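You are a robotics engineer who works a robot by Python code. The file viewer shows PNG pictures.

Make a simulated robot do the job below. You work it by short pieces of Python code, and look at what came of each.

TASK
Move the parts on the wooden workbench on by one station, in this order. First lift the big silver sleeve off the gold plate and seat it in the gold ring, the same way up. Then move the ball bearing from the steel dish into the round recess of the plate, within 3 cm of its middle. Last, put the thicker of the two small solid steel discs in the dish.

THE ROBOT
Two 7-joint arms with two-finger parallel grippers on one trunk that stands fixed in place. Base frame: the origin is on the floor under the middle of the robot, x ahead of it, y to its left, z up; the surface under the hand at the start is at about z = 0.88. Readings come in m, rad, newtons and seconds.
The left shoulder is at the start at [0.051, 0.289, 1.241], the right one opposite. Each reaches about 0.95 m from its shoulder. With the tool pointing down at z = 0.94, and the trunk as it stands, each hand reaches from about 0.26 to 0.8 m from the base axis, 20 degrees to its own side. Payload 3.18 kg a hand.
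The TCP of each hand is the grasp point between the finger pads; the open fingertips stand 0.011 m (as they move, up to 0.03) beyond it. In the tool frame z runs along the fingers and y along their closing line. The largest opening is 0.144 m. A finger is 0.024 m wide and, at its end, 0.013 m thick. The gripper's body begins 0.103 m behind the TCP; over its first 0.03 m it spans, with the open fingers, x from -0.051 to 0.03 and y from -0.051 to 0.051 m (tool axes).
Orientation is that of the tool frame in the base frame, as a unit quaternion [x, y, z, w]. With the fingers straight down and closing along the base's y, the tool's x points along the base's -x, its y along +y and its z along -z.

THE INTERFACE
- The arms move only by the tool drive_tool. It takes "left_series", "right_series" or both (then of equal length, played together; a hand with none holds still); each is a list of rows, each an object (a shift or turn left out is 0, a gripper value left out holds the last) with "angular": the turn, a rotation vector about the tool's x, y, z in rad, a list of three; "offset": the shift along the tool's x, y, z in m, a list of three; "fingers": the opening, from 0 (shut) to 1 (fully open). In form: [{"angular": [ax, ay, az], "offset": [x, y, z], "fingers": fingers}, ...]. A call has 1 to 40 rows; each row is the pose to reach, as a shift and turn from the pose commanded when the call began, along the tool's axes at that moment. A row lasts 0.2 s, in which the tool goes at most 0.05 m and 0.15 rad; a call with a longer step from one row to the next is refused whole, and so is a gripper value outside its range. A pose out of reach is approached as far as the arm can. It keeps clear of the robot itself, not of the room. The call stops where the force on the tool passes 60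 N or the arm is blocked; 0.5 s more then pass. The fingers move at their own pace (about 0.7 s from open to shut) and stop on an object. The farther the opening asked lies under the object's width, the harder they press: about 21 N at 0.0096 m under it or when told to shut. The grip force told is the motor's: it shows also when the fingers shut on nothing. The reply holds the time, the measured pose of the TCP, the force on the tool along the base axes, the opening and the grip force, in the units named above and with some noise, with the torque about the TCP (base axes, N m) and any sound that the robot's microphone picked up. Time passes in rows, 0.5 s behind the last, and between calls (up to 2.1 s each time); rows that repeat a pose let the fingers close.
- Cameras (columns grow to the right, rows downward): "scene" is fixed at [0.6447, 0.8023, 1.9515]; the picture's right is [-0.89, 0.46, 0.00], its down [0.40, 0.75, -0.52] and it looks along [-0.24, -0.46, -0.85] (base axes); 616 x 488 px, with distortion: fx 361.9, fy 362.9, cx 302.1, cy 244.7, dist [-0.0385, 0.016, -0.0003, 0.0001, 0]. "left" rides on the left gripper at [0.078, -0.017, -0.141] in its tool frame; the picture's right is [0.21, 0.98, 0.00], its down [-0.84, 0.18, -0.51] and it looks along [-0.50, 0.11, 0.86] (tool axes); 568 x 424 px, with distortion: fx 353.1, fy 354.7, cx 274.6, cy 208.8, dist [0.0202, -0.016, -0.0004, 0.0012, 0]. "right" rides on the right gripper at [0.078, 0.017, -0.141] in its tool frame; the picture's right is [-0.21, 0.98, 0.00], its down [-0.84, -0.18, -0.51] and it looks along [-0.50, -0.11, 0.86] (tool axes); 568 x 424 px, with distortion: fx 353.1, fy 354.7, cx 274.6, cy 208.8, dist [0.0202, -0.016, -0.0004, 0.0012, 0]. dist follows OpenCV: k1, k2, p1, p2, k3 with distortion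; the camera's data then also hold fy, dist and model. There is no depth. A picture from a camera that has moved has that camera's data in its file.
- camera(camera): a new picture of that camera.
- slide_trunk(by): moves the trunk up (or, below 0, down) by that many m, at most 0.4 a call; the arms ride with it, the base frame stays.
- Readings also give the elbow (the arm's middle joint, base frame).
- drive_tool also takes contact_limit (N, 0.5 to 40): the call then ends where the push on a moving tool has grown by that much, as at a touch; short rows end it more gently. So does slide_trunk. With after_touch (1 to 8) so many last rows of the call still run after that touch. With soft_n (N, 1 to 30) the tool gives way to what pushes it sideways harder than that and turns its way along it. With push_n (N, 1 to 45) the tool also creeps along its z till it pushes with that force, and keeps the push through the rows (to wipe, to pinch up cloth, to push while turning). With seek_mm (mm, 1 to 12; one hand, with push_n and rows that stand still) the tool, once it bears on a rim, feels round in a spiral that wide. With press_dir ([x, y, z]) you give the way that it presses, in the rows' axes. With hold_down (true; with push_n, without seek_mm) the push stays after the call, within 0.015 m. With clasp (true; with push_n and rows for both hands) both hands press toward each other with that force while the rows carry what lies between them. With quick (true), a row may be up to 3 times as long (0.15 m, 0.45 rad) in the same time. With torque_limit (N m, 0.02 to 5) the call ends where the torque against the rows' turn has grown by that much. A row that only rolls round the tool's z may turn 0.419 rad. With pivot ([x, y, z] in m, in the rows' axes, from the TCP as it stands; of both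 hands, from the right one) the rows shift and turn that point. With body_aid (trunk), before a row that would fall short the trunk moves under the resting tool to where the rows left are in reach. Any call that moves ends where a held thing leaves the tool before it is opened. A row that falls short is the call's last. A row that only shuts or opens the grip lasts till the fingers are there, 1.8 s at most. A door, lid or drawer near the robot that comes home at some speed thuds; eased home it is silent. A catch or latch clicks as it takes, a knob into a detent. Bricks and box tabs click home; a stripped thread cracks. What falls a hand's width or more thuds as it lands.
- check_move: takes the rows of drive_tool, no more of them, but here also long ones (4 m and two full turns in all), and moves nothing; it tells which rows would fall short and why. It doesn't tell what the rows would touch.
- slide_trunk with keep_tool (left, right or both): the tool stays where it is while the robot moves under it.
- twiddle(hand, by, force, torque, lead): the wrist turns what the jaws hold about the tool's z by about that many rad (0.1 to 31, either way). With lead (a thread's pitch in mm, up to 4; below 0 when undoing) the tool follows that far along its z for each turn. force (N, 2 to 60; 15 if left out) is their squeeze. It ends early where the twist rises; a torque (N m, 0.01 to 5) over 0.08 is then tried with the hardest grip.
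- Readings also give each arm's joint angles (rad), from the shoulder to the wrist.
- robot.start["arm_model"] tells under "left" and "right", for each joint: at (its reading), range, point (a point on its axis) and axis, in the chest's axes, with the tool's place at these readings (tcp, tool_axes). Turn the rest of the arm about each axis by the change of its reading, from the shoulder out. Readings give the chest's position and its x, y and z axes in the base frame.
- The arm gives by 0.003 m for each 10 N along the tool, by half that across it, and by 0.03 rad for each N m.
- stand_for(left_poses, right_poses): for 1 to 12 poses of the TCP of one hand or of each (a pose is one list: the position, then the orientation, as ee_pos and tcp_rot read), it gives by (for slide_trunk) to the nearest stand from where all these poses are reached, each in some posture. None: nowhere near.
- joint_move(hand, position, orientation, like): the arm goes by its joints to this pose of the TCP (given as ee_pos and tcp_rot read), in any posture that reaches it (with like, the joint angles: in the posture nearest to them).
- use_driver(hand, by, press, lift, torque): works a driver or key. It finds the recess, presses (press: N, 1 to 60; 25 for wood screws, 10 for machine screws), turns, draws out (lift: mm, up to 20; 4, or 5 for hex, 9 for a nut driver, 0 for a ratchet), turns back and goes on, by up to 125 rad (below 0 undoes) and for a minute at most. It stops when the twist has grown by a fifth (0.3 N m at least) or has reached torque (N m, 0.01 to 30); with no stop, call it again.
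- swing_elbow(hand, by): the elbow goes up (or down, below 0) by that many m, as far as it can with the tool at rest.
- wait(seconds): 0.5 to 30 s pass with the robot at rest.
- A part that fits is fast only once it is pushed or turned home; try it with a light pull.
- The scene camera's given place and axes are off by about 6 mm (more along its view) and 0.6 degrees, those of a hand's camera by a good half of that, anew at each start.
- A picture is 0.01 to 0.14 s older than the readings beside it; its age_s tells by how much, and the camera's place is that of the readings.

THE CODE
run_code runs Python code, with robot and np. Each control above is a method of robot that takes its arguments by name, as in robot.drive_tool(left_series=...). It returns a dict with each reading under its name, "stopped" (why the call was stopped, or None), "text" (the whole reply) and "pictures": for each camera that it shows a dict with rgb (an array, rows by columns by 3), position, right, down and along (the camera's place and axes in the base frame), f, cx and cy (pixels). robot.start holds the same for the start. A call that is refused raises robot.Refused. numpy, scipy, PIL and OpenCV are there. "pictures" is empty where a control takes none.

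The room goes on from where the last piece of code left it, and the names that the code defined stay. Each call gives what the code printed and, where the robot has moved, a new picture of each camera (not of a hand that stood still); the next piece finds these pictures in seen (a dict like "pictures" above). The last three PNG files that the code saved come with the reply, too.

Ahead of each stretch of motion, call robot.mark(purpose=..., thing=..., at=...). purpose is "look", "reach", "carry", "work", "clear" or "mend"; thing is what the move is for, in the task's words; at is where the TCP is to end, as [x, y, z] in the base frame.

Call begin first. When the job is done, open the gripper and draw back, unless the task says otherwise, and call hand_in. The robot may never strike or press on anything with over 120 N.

Request:
begin()

```text
The code runs in /workdir/runs/start0.
time: 0.0
left_ee_pos: [0.3813, 0.3153, 1.2872]
left_tcp_rot: [0.0, 1.0, 0.0, 0.0]
left_wrist_force: [-0.2, 0.1, -0.4]
left_torque: [-0.02, 0.0, 0.02]
left_grip_width: 0.1442
left_grasp_force: 0.0
left_joint angles: [-0.321, 2.265, 0.911, 1.948, -1.499, 2.1, -2.995]
left_elbow: [0.1488, 0.5515, 1.4739]
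right_ee_pos: [0.4946, -0.0259, 1.2264]
right_tcp_rot: [0.0, 1.0, 0.0, -0.001]
right_wrist_force: [-0.1, -0.2, -0.5]
right_torque: [0.0, 0.04, 0.0]
right_grip_width: 0.1436
right_grasp_force: 0.1
right_joint angles: [2.08, 0.206, -1.593, 1.44, -1.815, 2.119, -2.606]
right_elbow: [0.3679, -0.3296, 1.4165]
trunk travel left (down, up): [-0.32, 0.05]
chest position: [0.0304, -0.0011, 1.2407]
chest axes: [[1.0, 0.0, -0.0028], [0.0, 1.0, 0.0], [0.0028, 0.0, 1.0]]
at 0 s; pictures: scene, right, left
```

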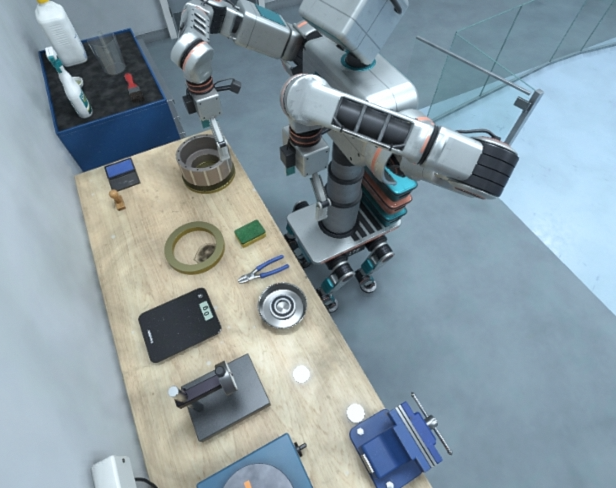

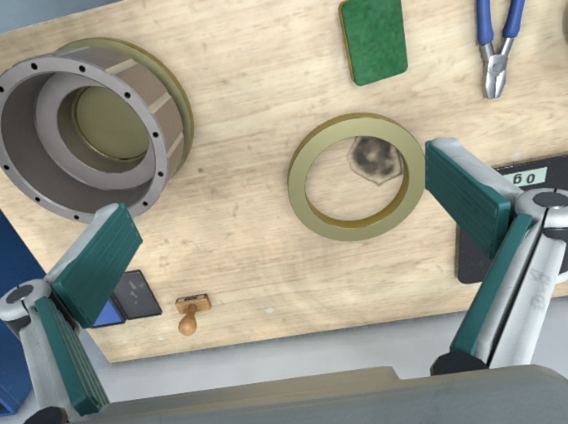

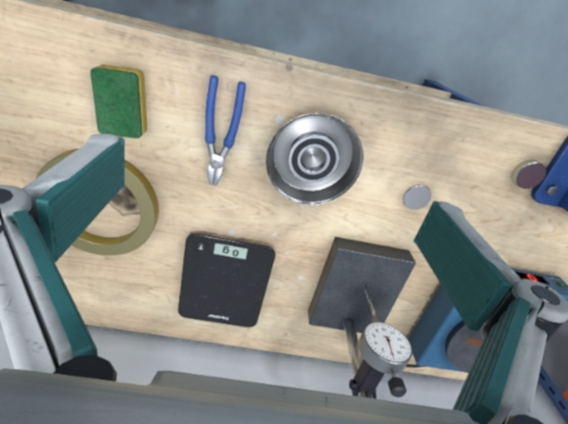

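```python
import numpy as np, cv2
from PIL import Image
from scipy.spatial.transform import Rotation as Rot
S=robot.start
print(S.keys())
for k,p in S['pictures'].items():
    print(k,{a:(b if a!='rgb' else b.shape) for a,b in p.items()})
    Image.fromarray(p['rgb']).resize((p['rgb'].shape[1]*3,p['rgb'].shape[0]*3),Image.BICUBIC).save(f'start_{k}.png')
print(S['arm_model'])
```

```text
dict_keys(['stopped', 'text', 'time', 'left_ee_pos', 'left_tcp_rot', 'left_wrist_force', 'left_torque', 'left_grip_width', 'left_grasp_force', 'left_joint angles', 'left_elbow', 'right_ee_pos', 'right_tcp_rot', 'right_wrist_force', 'right_torque', 'right_grip_width', 'right_grasp_force', 'right_joint angles', 'right_elbow', 'trunk travel left (down, up)', 'chest position', 'chest axes', 'pictures', 'arm_model'])
scene {'position': array([0.6447, 0.8023, 1.9515]), 'right': array([-0.8858,  0.464 ,  0.    ]), 'down': array([ 0.3951,  0.7542, -0.5244]), 'along': array([-0.2434, -0.4645, -0.8515]), 'f': 361.9, 'cx': 302.1, 'cy': 244.7, 'fy': 362.9, 'dist': array([-0.0385,  0.016 , -0.0003,  0.0001,  0.    ]), 'model': 'radial', 'age_s': 0.027, 'rgb': (488, 616, 3)}
right {'position': array([ 0.4151, -0.0075,  1.3687]), 'right': array([2.079e-01, 9.782e-01, 8.000e-04]), 'down': array([ 0.8413, -0.1792,  0.5099]), 'along': array([ 0.4989, -0.1053, -0.8602]), 'f': 353.1, 'cx': 274.6, 'cy': 208.8, 'fy': 354.7, 'dist': array([ 0.0202, -0.016 , -0.0004,  0.0012,  0.    ]), 'model': 'radial', 'age_s': 0.02, 'rgb': (424, 568, 3)}
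left {'position': array([0.3026, 0.2986, 1.4297]), 'right': array([-2.101e-01,  9.777e-01, -3.000e-04]), 'down': array([0.8427, 0.1813, 0.5071]), 'along': array([ 0.4957,  0.1063, -0.8619]), 'f': 353.1, 'cx': 274.6, 'cy': 208.8, 'fy': 354.7, 'dist': array([ 0.0202, -0.016 , -0.0004,  0.0012,  0.    ]), 'model': 'radial', 'age_s': 0.03, 'rgb': (424, 568, 3)}
{'left': {'at': [-0.32184, 2.26579, 0.91071, 1.94779, -1.49854, 2.10033, -2.99568], 'range': [[-1.15192, 2.96706], [-0.40143, 2.56563], [-2.56563, 2.56563], [0.03491, 2.51327], [-2.86234, 2.86234], [-2.86234, 2.86234], [-3.00197, 3.00197]], 'point': [[0.02, 0.2156, 0.0], [0.02, 0.2886, 0.0], [0.0421, 0.3725, 0.0663], [0.1179, 0.5524, 0.233], [0.2021, 0.4879, 0.2692], [0.3494, 0.3159, 0.2992], [0.3496, 0.3158, 0.2442]], 'axis': [[0.0, -1.0, 0.0], [0.9487, 0.0, -0.3163], [-0.2025, -0.7681, -0.6075], [0.6004, 0.3927, -0.6967], [-0.6448, 0.753, -0.1313], [0.1236, 0.8572, 0.4999], [-0.0032, 0.0007, 1.0]], 'slides': [False, False, False, False, False, False, False], 'tcp': [0.3502, 0.3157, 0.0482], 'tool_axes': [[-1.0, -0.0008, -0.0032], [-0.0008, 1.0, -0.0007], [0.0032, -0.0007, -1.0]]}, 'right': {'at': [2.08008, 0.2056, -1.59279, 1.44042, -1.81549, 2.11953, -2.60578], 'range': [[-1.15192, 2.96706], [-0.40143, 2.56563], [-2.56563, 2.56563], [0.03491, 2.51327], [-2.86234, 2.86234], [-2.86234, 2.86234], [-3.00197, 3.00197]], 'point': [[0.02, -0.2156, 0.0], [0.02, -0.2886, 0.0], [0.1134, -0.3109, 0.0521], [0.337, -0.3323, 0.1762], [0.3949, -0.2411, 0.206], [0.4631, -0.0255, 0.2384], [0.4632, -0.0255, 0.1834]], 'axis': [[0.0, -1.0, 0.0], [0.4876, 0.0, -0.8731], [0.8547, -0.2042, 0.4773], [-0.4835, 0.0215, 0.8751], [0.2985, 0.9438, 0.1418], [-0.4406, 0.7446, -0.5015], [0.0029, 0.0, -1.0]], 'slides': [False, False, False, False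, False, False, False], 'tcp': [0.4638, -0.0255, -0.0126], 'tool_axes': [[-1.0, 0.0, -0.0029], [0.0, 1.0, 0.0], [0.0029, 0.0, -1.0]]}}
at 0 s; pictures: start_scene.png, start_right.png, start_left.png
```

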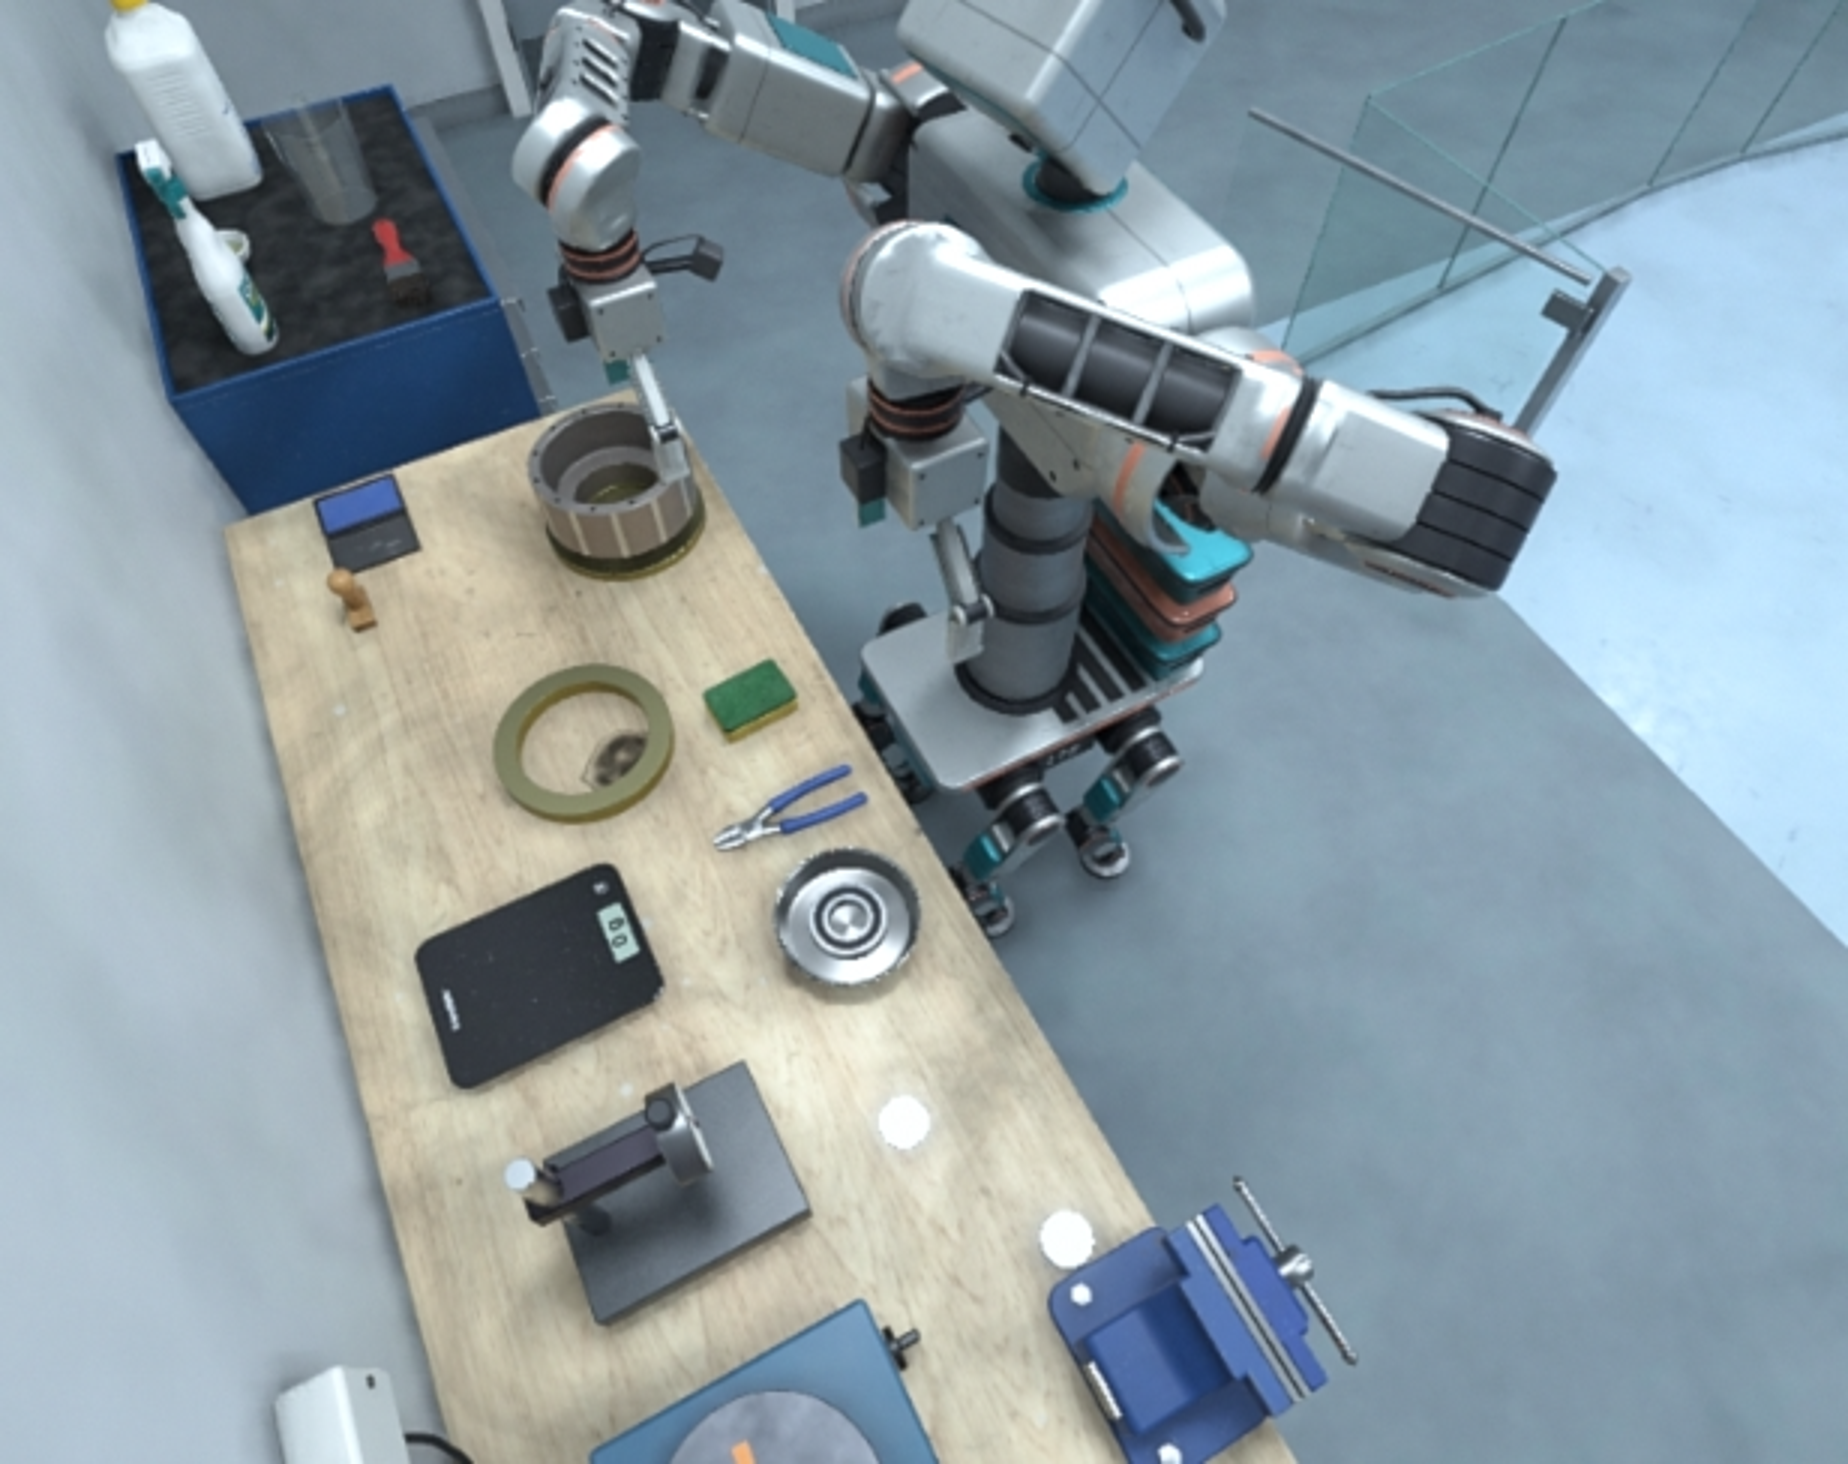

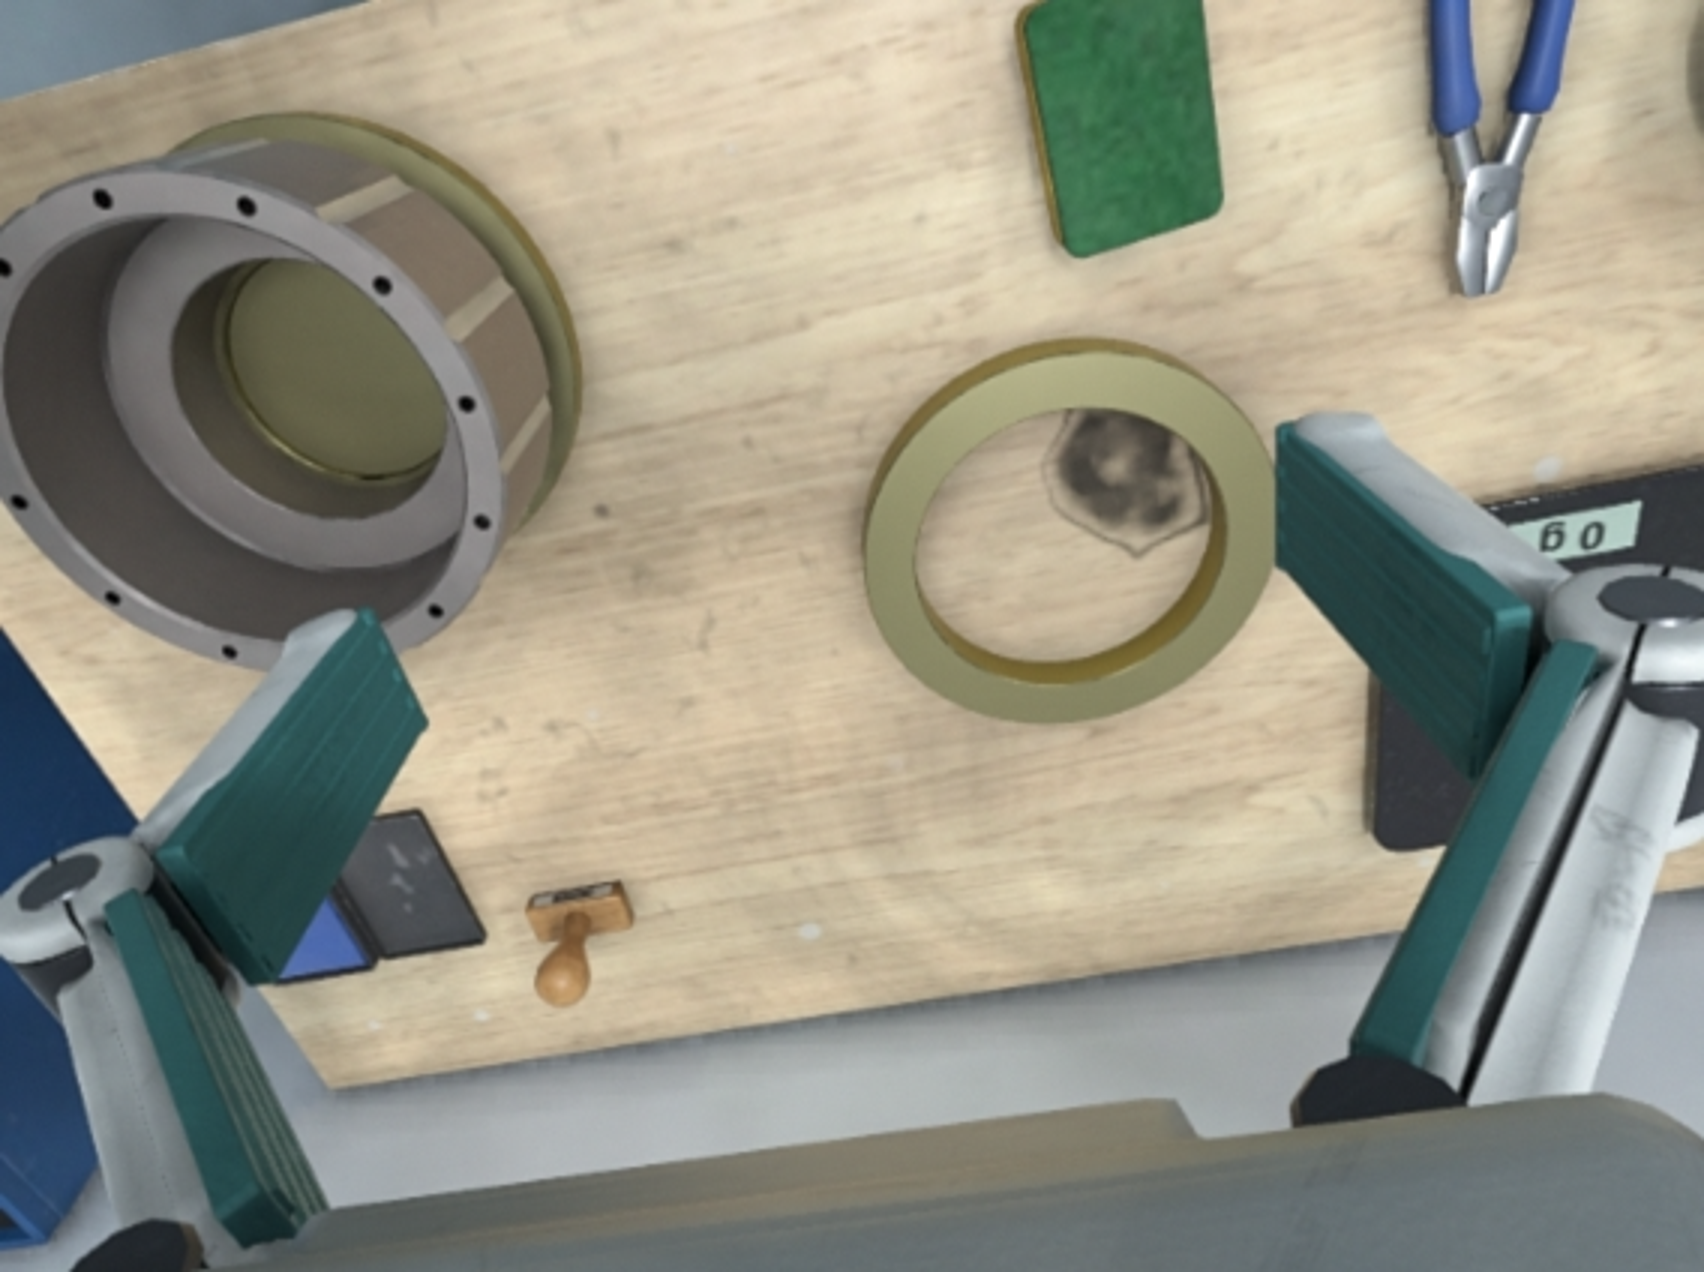

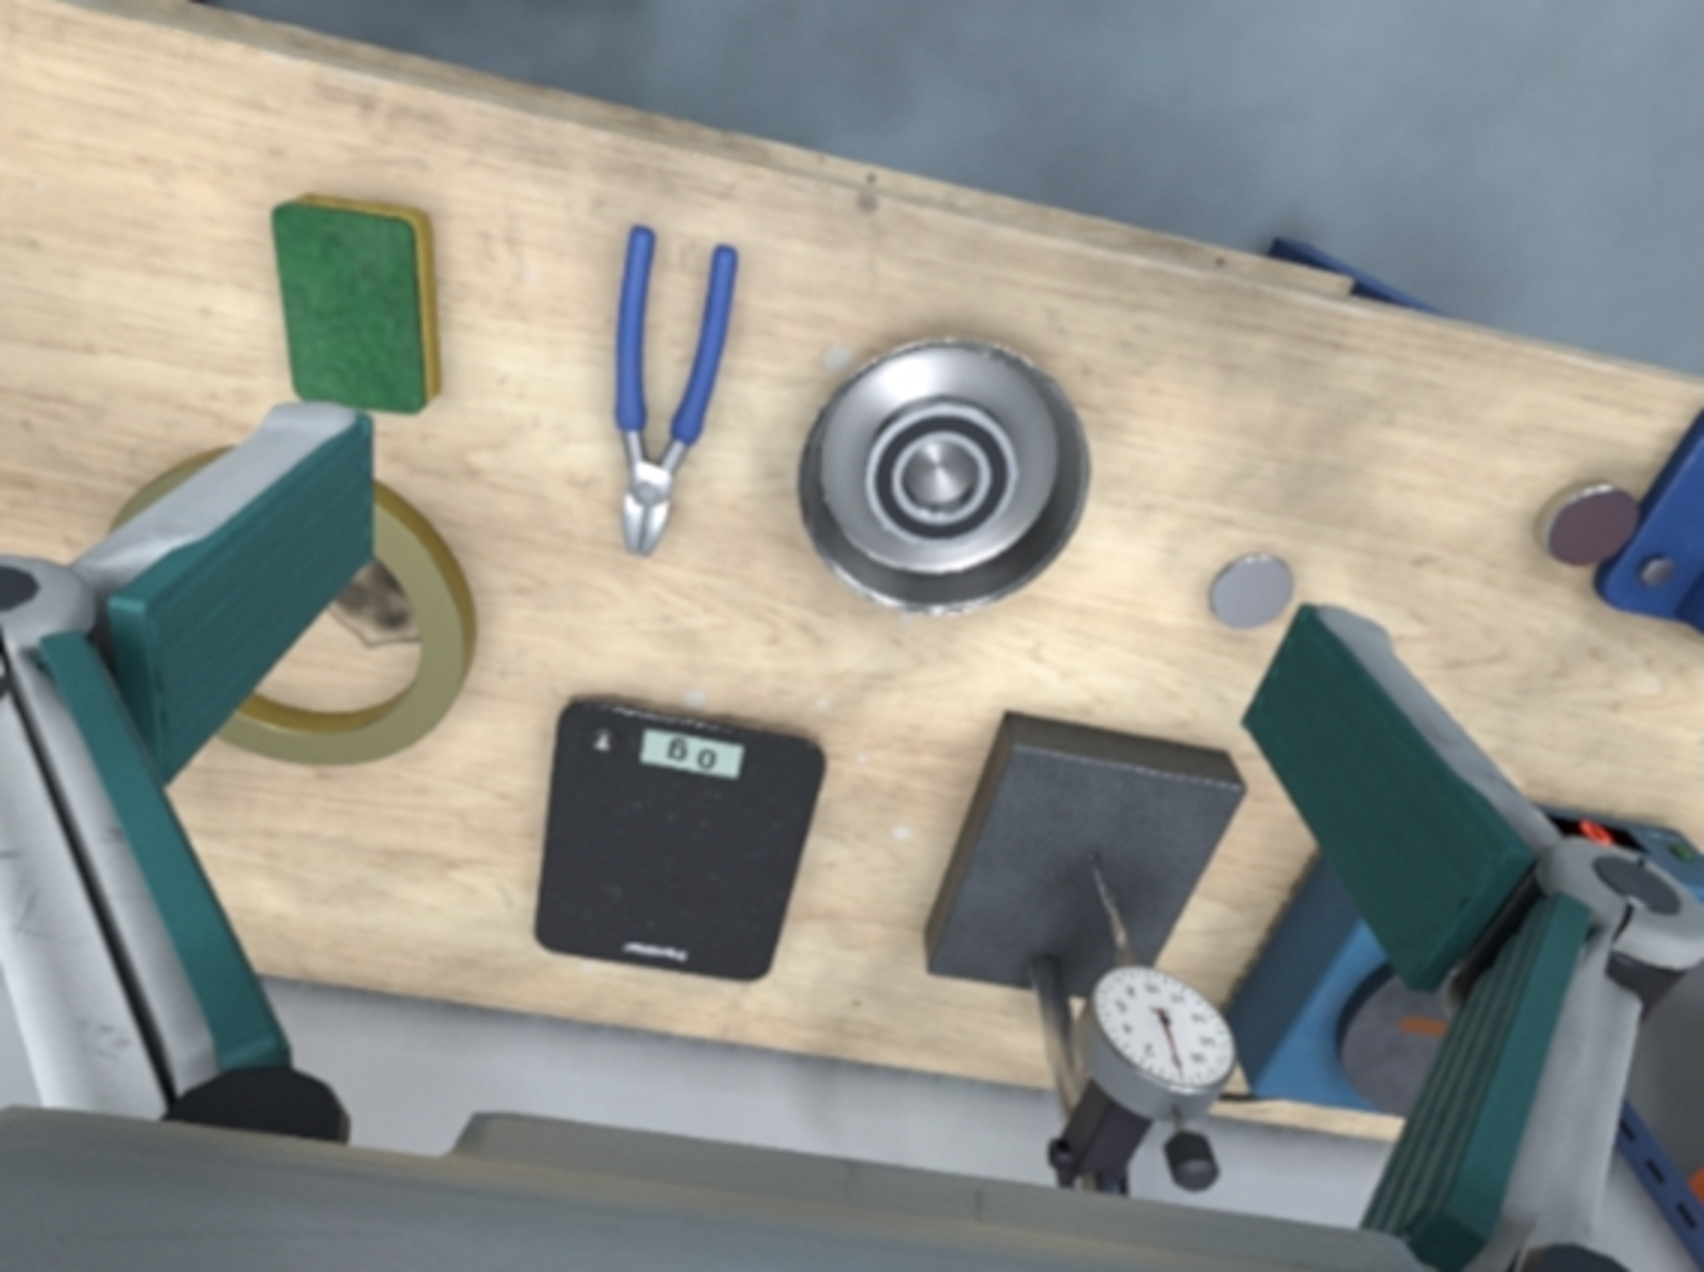

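```python
def K_of(p): return np.array([[p['f'],0,p['cx']],[0,p['fy'],p['cy']],[0,0,1.]])
def R_of(p):
    M=np.stack([p['right'],p['down'],p['along']],1)
    u,s,vt=np.linalg.svd(M); return u@vt
def ray(p,uv):
    uv=np.atleast_2d(np.array(uv,float))
    n=cv2.undistortPoints(uv.reshape(-1,1,2),K_of(p),np.array(p['dist'])).reshape(-1,2)
    d=np.c_[n,np.ones(len(n))]@R_of(p).T
    return d/np.linalg.norm(d,axis=1,keepdims=True)
def onz(p,uv,z):
    d=ray(p,uv); t=(z-p['position'][2])/d[:,2]
    return np.squeeze(p['position']+d*t[:,None])
def proj(p,X):
    X=np.atleast_2d(np.array(X,float)); c=(X-p['position'])@R_of(p)
    uv,_=cv2.projectPoints(c.reshape(-1,1,3),np.zeros(3),np.zeros(3),K_of(p),np.array(p['dist']))
    return uv.reshape(-1,2)
def tri(obs):
    A=np.zeros((3,3));b=np.zeros(3)
    for p,uv in obs:
        d=ray(p,uv)[0];M=np.eye(3)-np.outer(d,d);A+=M;b+=M@p['position']
    X=np.linalg.solve(A,b)
    return X,[np.round(proj(p,X)[0]-np.array(uv),1) for p,uv in obs]
def avgpic(cam,n=6):
    ps=[robot.camera(camera=cam)['pictures'][cam] for _ in range(n)]
    p=dict(ps[-1]); p['rgb']=np.mean([q['rgb'].astype(float) for q in ps],0).round().astype(np.uint8)
    for k in ('position','right','down','along'): p[k]=np.mean([q[k] for q in ps],0)
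    return p
def crop(p,box,s,name,curves=[],grid=10,gamma=1.0):
    x0,y0,x1,y1=box
    im=p['rgb'][y0:y1,x0:x1]
    im=(255*(im/255.)**gamma).astype(np.uint8)
    im=cv2.resize(im,None,fx=s,fy=s,interpolation=cv2.INTER_CUBIC).copy()
    if grid:
        for x in range((x0//grid+1)*grid,x1,grid):
            X=int((x-x0+.5)*s); cv2.line(im,(X,0),(X,6),(255,0,0),1)
            if x%(2*grid)==0: cv2.putText(im,str(x),(X-12,18),0,0.4,(255,0,0),1)
        for y in range((y0//grid+1)*grid,y1,grid):
            Y=int((y-y0+.5)*s); cv2.line(im,(0,Y),(6,Y),(255,0,0),1)
            if y%(2*grid)==0: cv2.putText(im,str(y),(8,Y+4),0,0.4,(255,0,0),1)
    cols=[(255,0,0),(0,255,0),(0,0,255),(255,255,0),(255,0,255),(0,255,255)]
    for i,c in enumerate(curves):
        uv=proj(p,c) if np.shape(c)[-1]==3 else np.array(c)
        for u,v in uv:
            cv2.circle(im,(int(round((u-x0+.5)*s-.5)),int(round((v-y0+.5)*s-.5))),1,cols[i%6],-1)
    Image.fromarray(im).save(name)
def circ(c,r,n=72):
    a=np.linspace(0,2*np.pi,n,endpoint=False)
    return np.c_[c[0]+r*np.cos(a),c[1]+r*np.sin(a),np.full(n,c[2])]
P0={k:avgpic(k) for k in ('scene','right','left')}
for k in P0: print(k,P0[k]['position'],P0[k]['along'])
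crop(P0['scene'],(155,120,275,290),7,'a.png')
crop(P0['right'],(0,20,220,240),5,'b.png')
crop(P0['left'],(390,130,568,230),7,'c.png')
```

```text
scene [0.6447 0.8023 1.9515] [-0.2434 -0.4645 -0.8515]
right [ 0.4151 -0.0075  1.3687] [ 0.4989 -0.1053 -0.8602]
left [0.3026 0.2986 1.4297] [ 0.4957  0.1063 -0.8619]
at 0 s; pictures: a.png, b.png, c.png
```

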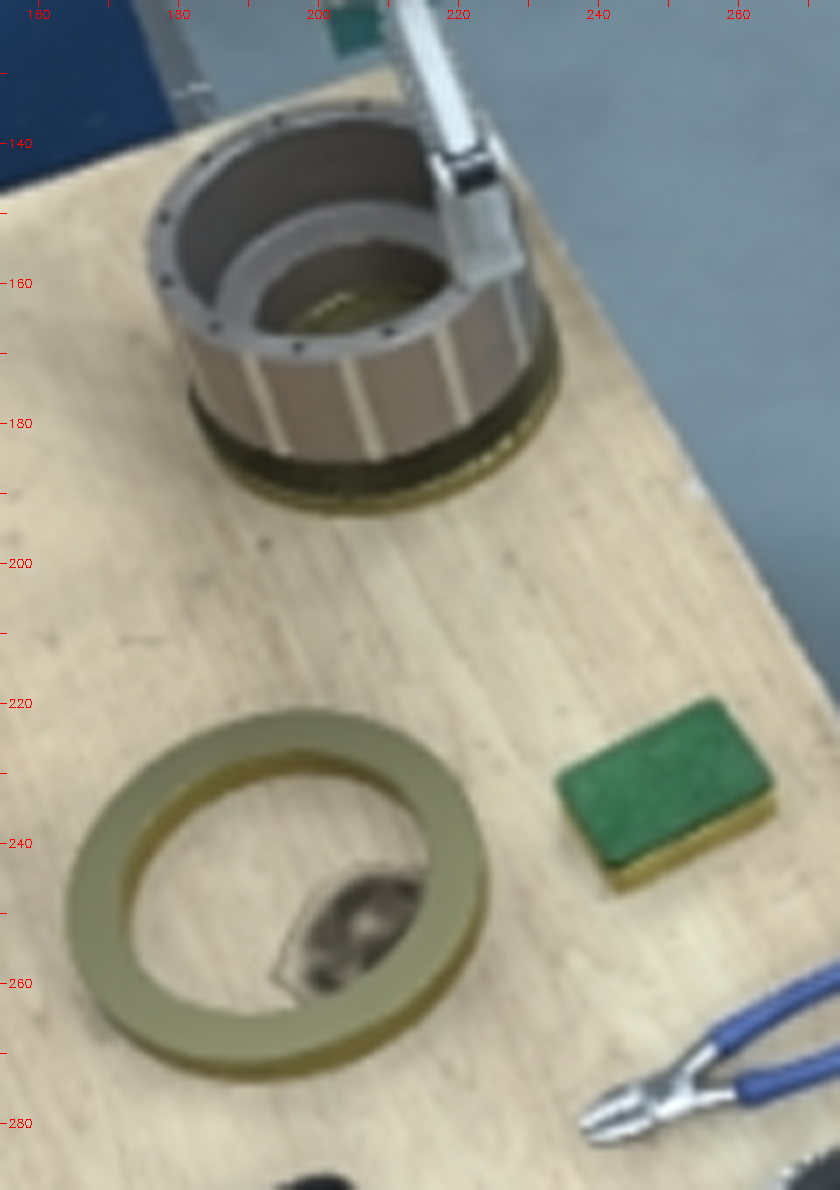

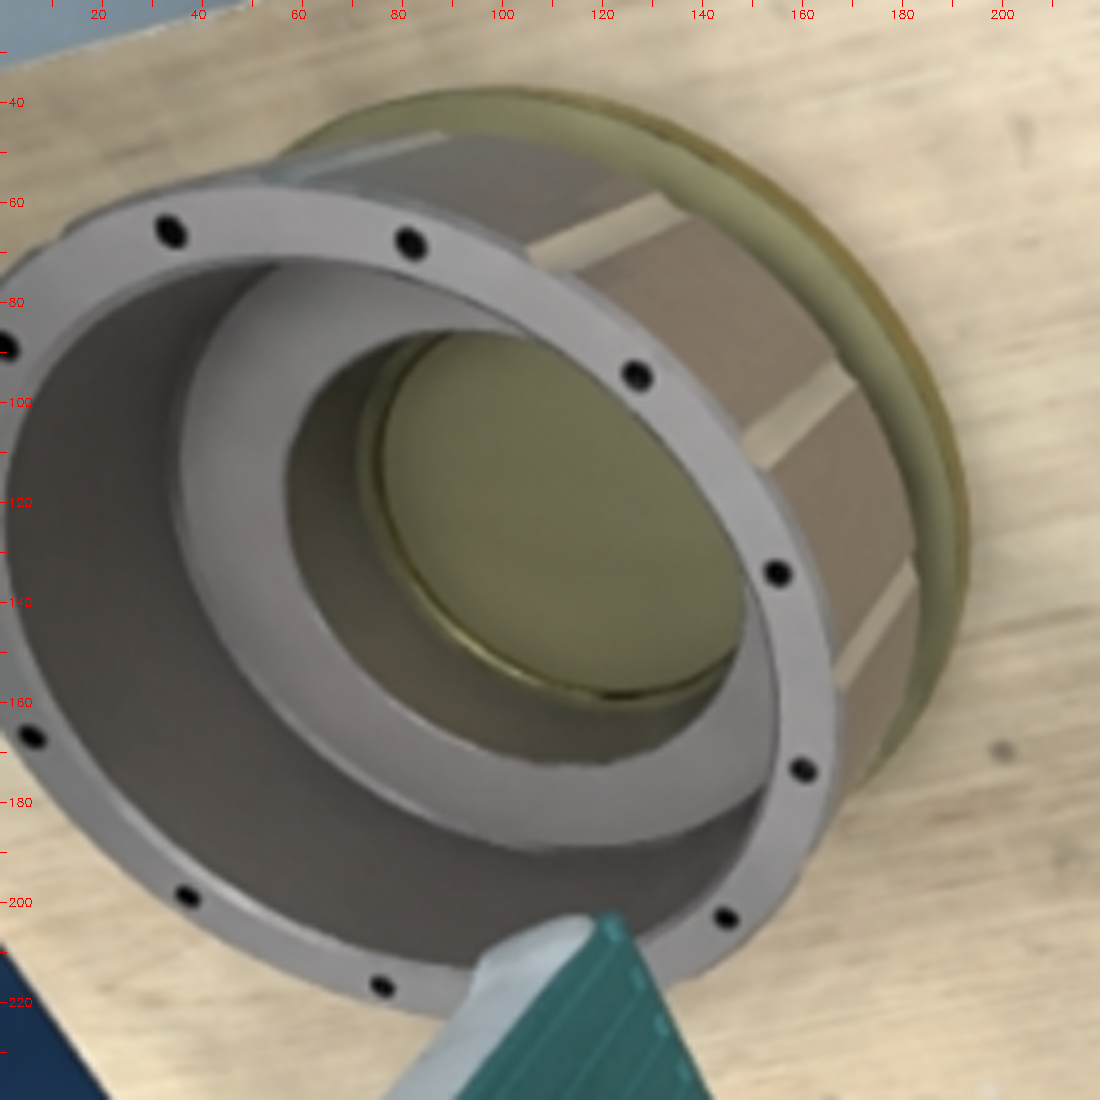

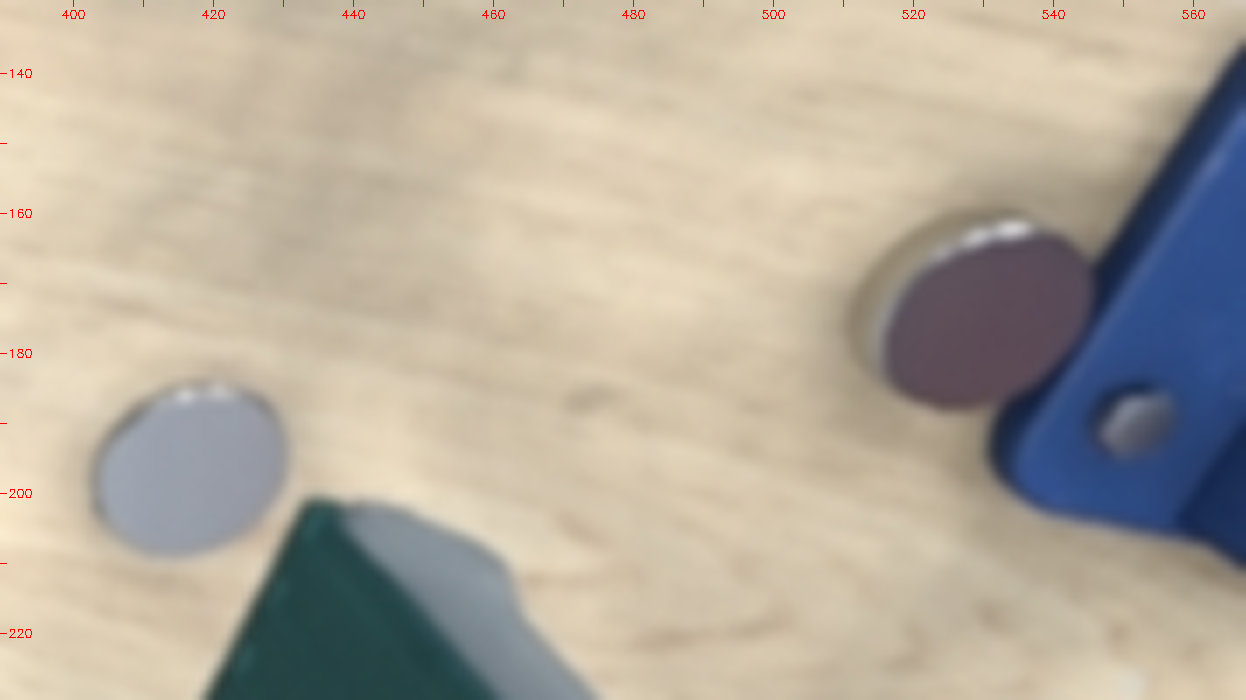

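```python
crop(P0['scene'],(130,210,330,370),6,'a.png')
crop(P0['right'],(270,0,568,300),4,'b.png')
crop(P0['left'],(60,50,380,340),4,'c.png')
```

```text
at 0 s; pictures: a.png, b.png, c.png
```

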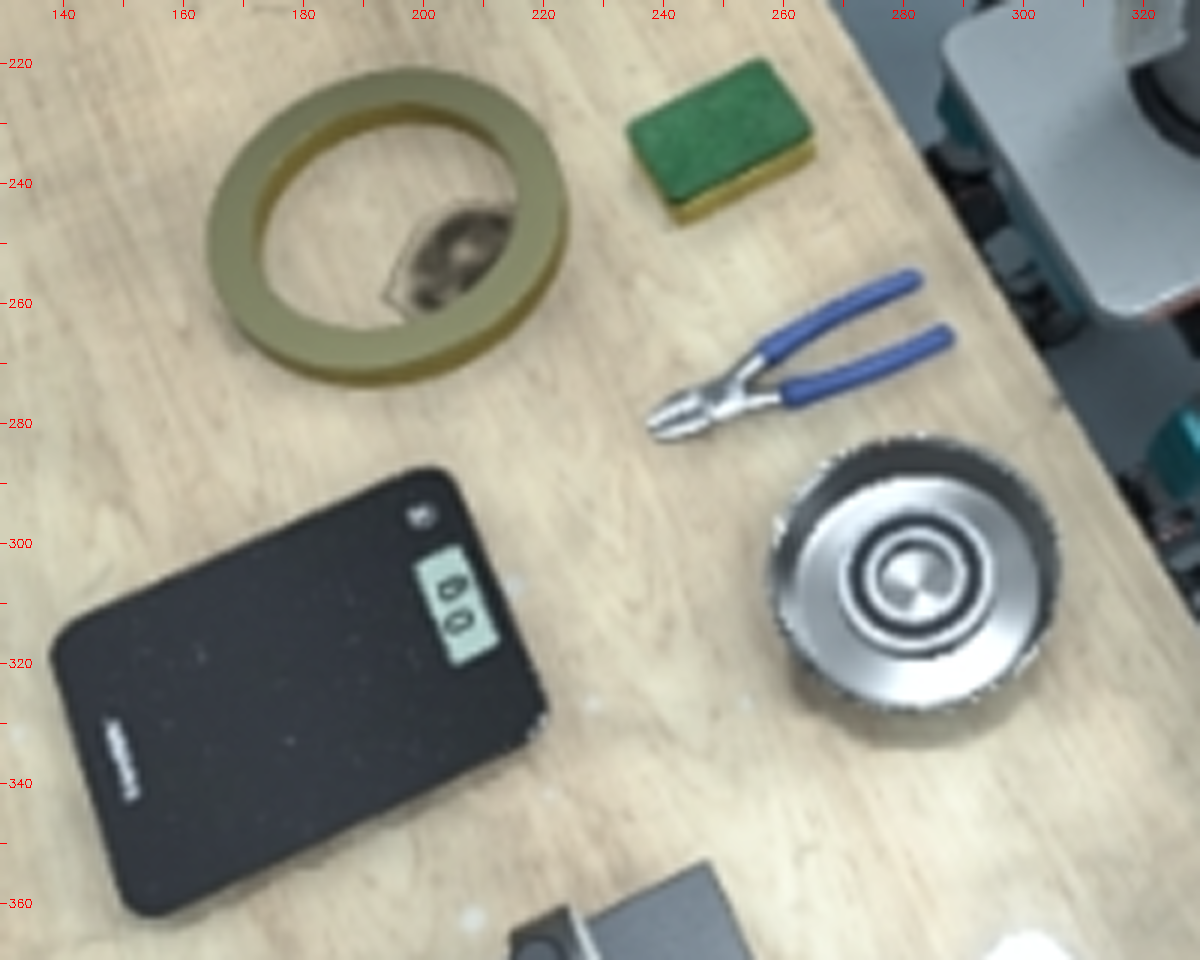

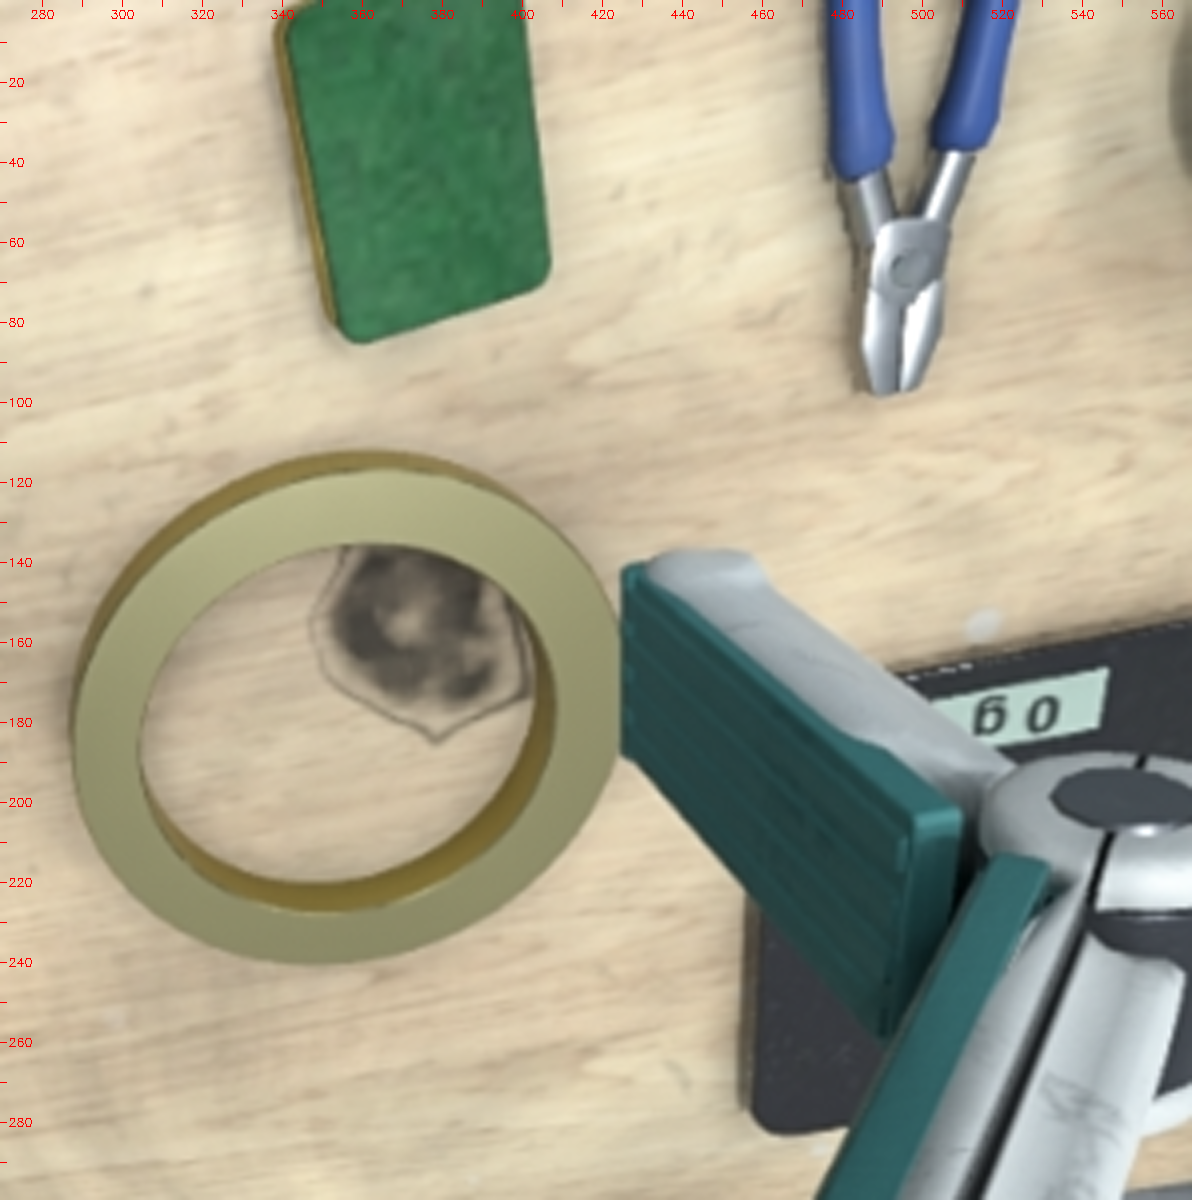

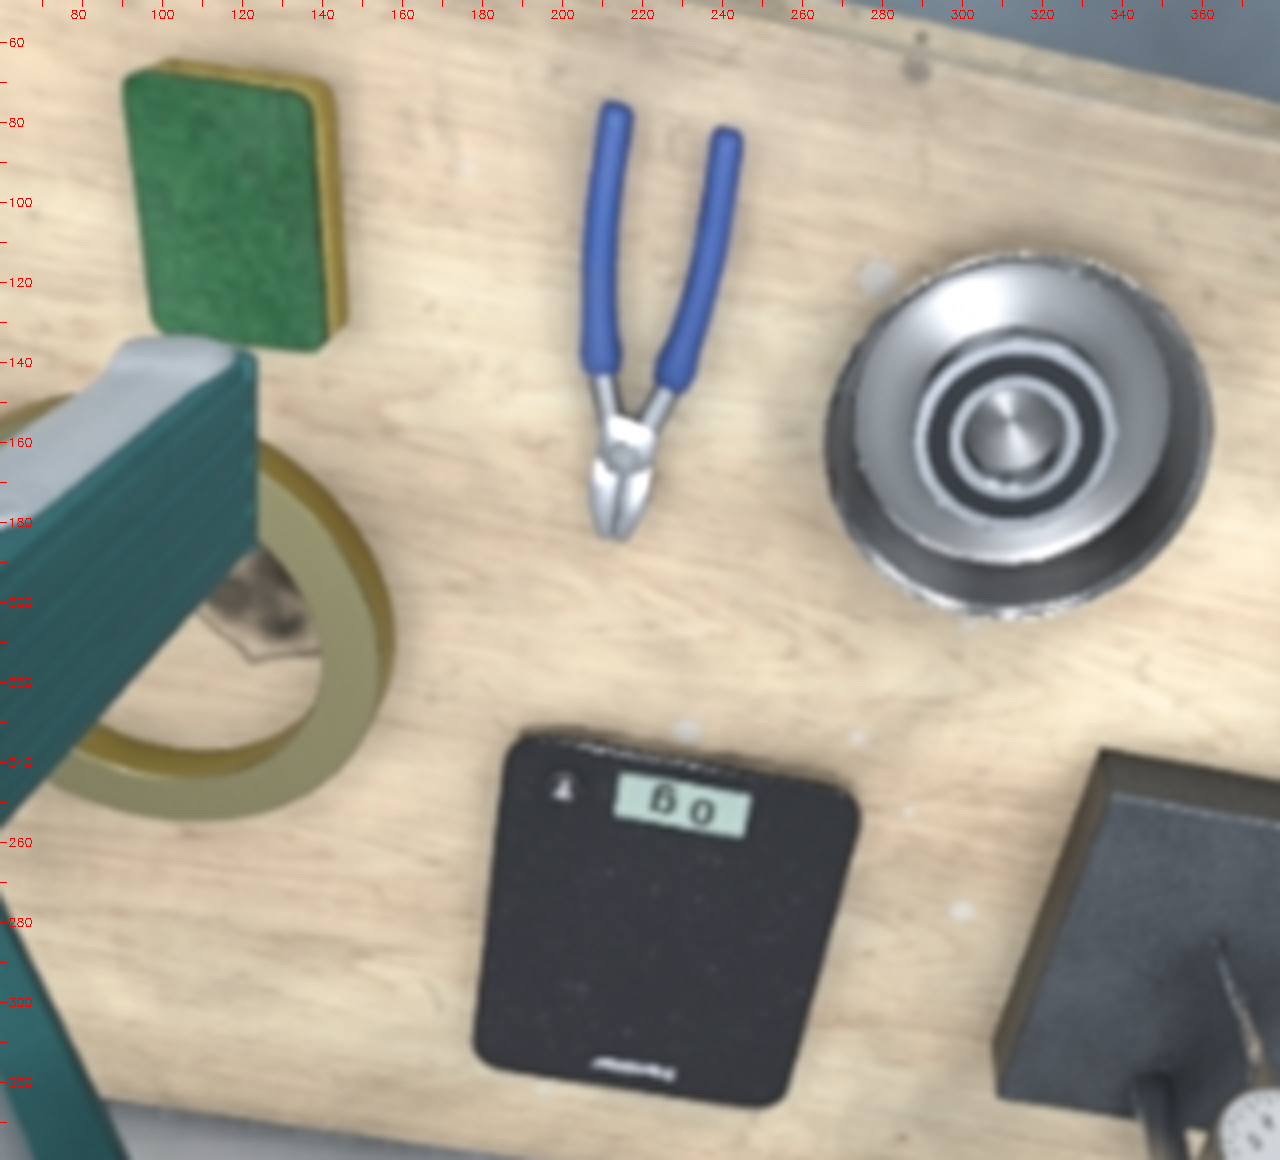

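```python
def cp(X,Y,x0,y0,s): return (x0+(X+.5)/s-.5,y0+(Y+.5)/s-.5)
sA=lambda X,Y:cp(X,Y,130,210,6); rB=lambda X,Y:cp(X,Y,270,0,4); lC=lambda X,Y:cp(X,Y,60,50,4)
s1=lambda X,Y:cp(X,Y,155,120,7); r1=lambda X,Y:cp(X,Y,0,20,5); l1=lambda X,Y:cp(X,Y,390,130,7)
f3=lambda X,Y:cp(X,Y,0,0,3)
C={
'stain':dict(scene=sA(384,294),right=rB(437,742),left=lC(253,660)),
'spot1':dict(scene=sA(513,587),right=rB(983,625),left=lC(686,730)),
'spot2':dict(scene=sA(593,705),left=lC(857,738)),
'spot3':dict(scene=sA(472,917),left=lC(961,911)),
'spot4':dict(scene=s1(265,544),right=r1(1001,750)),
'spot5':dict(scene=f3(339,710),right=f3(810,931)),
'corner':dict(scene=f3(226,526),right=f3(331,1089)),
'zero':dict(scene=sA(459,623),right=rB(1042,714),left=lC(701,812)),
'pivot':dict(scene=sA(718,402),right=rB(908,269),left=lC(622,458)),
'disc1':dict(scene=f3(904,1122),left=l1(190,474)),
'disc2':dict(scene=f3(1067,1238),left=l1(987,317)),
'bear':dict(scene=sA(915,577),left=lC(1015,437)),
'bolt':dict(scene=f3(1080,1294),left=l1(1142,427)),
}
for k,o in C.items():
    X,e=tri([(P0[c],uv) for c,uv in o.items()]); print(k,X.round(4),e)
holesR=[r1(*q) for q in [(3,345),(171,231),(411,243),(637,375),(777,573),(803,769),(726,918),(382,986),(187,896),(32,737)]]
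holesS=[s1(*q) for q in [(363,105),(278,120),(205,159),(164,216),(167,282),(215,327),(298,347),(388,331)]]
from scipy.optimize import least_squares
def fitc(P):
    A=np.c_[2*P[:,:2],np.ones(len(P))];b=(P[:,:2]**2).sum(1);s=np.linalg.lstsq(A,b,rcond=None)[0]
    r=np.sqrt(s[2]+s[0]**2+s[1]**2);return s[:2].round(4),round(r,4),np.std(np.linalg.norm(P[:,:2]-s[:2],axis=1)).round(4)
for z in (0.96,0.98,0.99,1.0,1.01,1.02):
    print(z,fitc(onz(P0['right'],holesR,z)),fitc(onz(P0['scene'],holesS,z)))
```

```text
stain [0.6904 0.098  0.8808] [array([0.6, 0.3]), array([-0.5,  0.2]), array([-0.7,  0.8])]
spot1 [0.6867 0.2968 0.8791] [array([0.8, 0.1]), array([-0.7,  1.3]), array([-0.2,  0.3])]
spot2 [0.6744 0.3757 0.8796] [array([0.4, 0.2]), array([-0.6,  0.4])]
spot3 [0.7658 0.4489 0.8817] [array([0.6, 0.3]), array([-0.8,  0.5])]
spot4 [ 0.6093 -0.1645  0.8773] [array([0.1, 0. ]), array([-0.1,  0.1])]
spot5 [ 0.9192 -0.1246  0.8802] [array([0.3, 0.2]), array([-0.3,  0.6])]
corner [ 0.9907 -0.4863  0.8871] [array([-0.1, -0.1]), array([ 0.2, -0.2])]
zero [0.7178 0.3109 0.8976] [array([0.8, 0.1]), array([-0.6,  1.4]), array([-0.1,  0. ])]
pivot [0.5498 0.2515 0.89  ] [array([ 0.4, -0.1]), array([-0.4,  1.6]), array([ 0.2, -0.3])]
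disc1 [0.5414 0.6018 0.887 ] [array([0.6, 0.1]), array([-0.8,  0.6])]
disc2 [0.4594 0.7607 0.8971] [array([ 0.8, -0. ]), array([-1.3,  0.8])]
bear [0.5015 0.4017 0.9106] [array([0.7, 0.2]), array([-1.2,  0.9])]
bolt [0.4747 0.8044 0.9063] [array([ 0.8, -0. ]), array([-1.3,  0.8])]
0.96 (array([ 0.5221, -0.2749]), np.float64(0.0992), np.float64(0.0001)) (array([ 0.5086, -0.2907]), np.float64(0.0924), np.float64(0.0006))
0.98 (array([ 0.5169, -0.2619]), np.float64(0.0943), np.float64(0.0001)) (array([ 0.5114, -0.2686]), np.float64(0.0906), np.float64(0.0006))
0.99 (array([ 0.5143, -0.2553]), np.float64(0.0919), np.float64(0.0001)) (array([ 0.5127, -0.2576]), np.float64(0.0896), np.float64(0.0006))
1.0 (array([ 0.5117, -0.2488]), np.float64(0.0895), np.float64(0.0001)) (array([ 0.5141, -0.2466]), np.float64(0.0887), np.float64(0.0006))
1.01 (array([ 0.509 , -0.2422]), np.float64(0.0871), np.float64(0.0001)) (array([ 0.5155, -0.2356]), np.float64(0.0878), np.float64(0.0006))
1.02 (array([ 0.5064, -0.2357]), np.float64(0.0846), np.float64(0.0001)) (array([ 0.5168, -0.2246]), np.float64(0.0868), np.float64(0.0006))
at 0 s; pictures: none, as the robot has not moved
```

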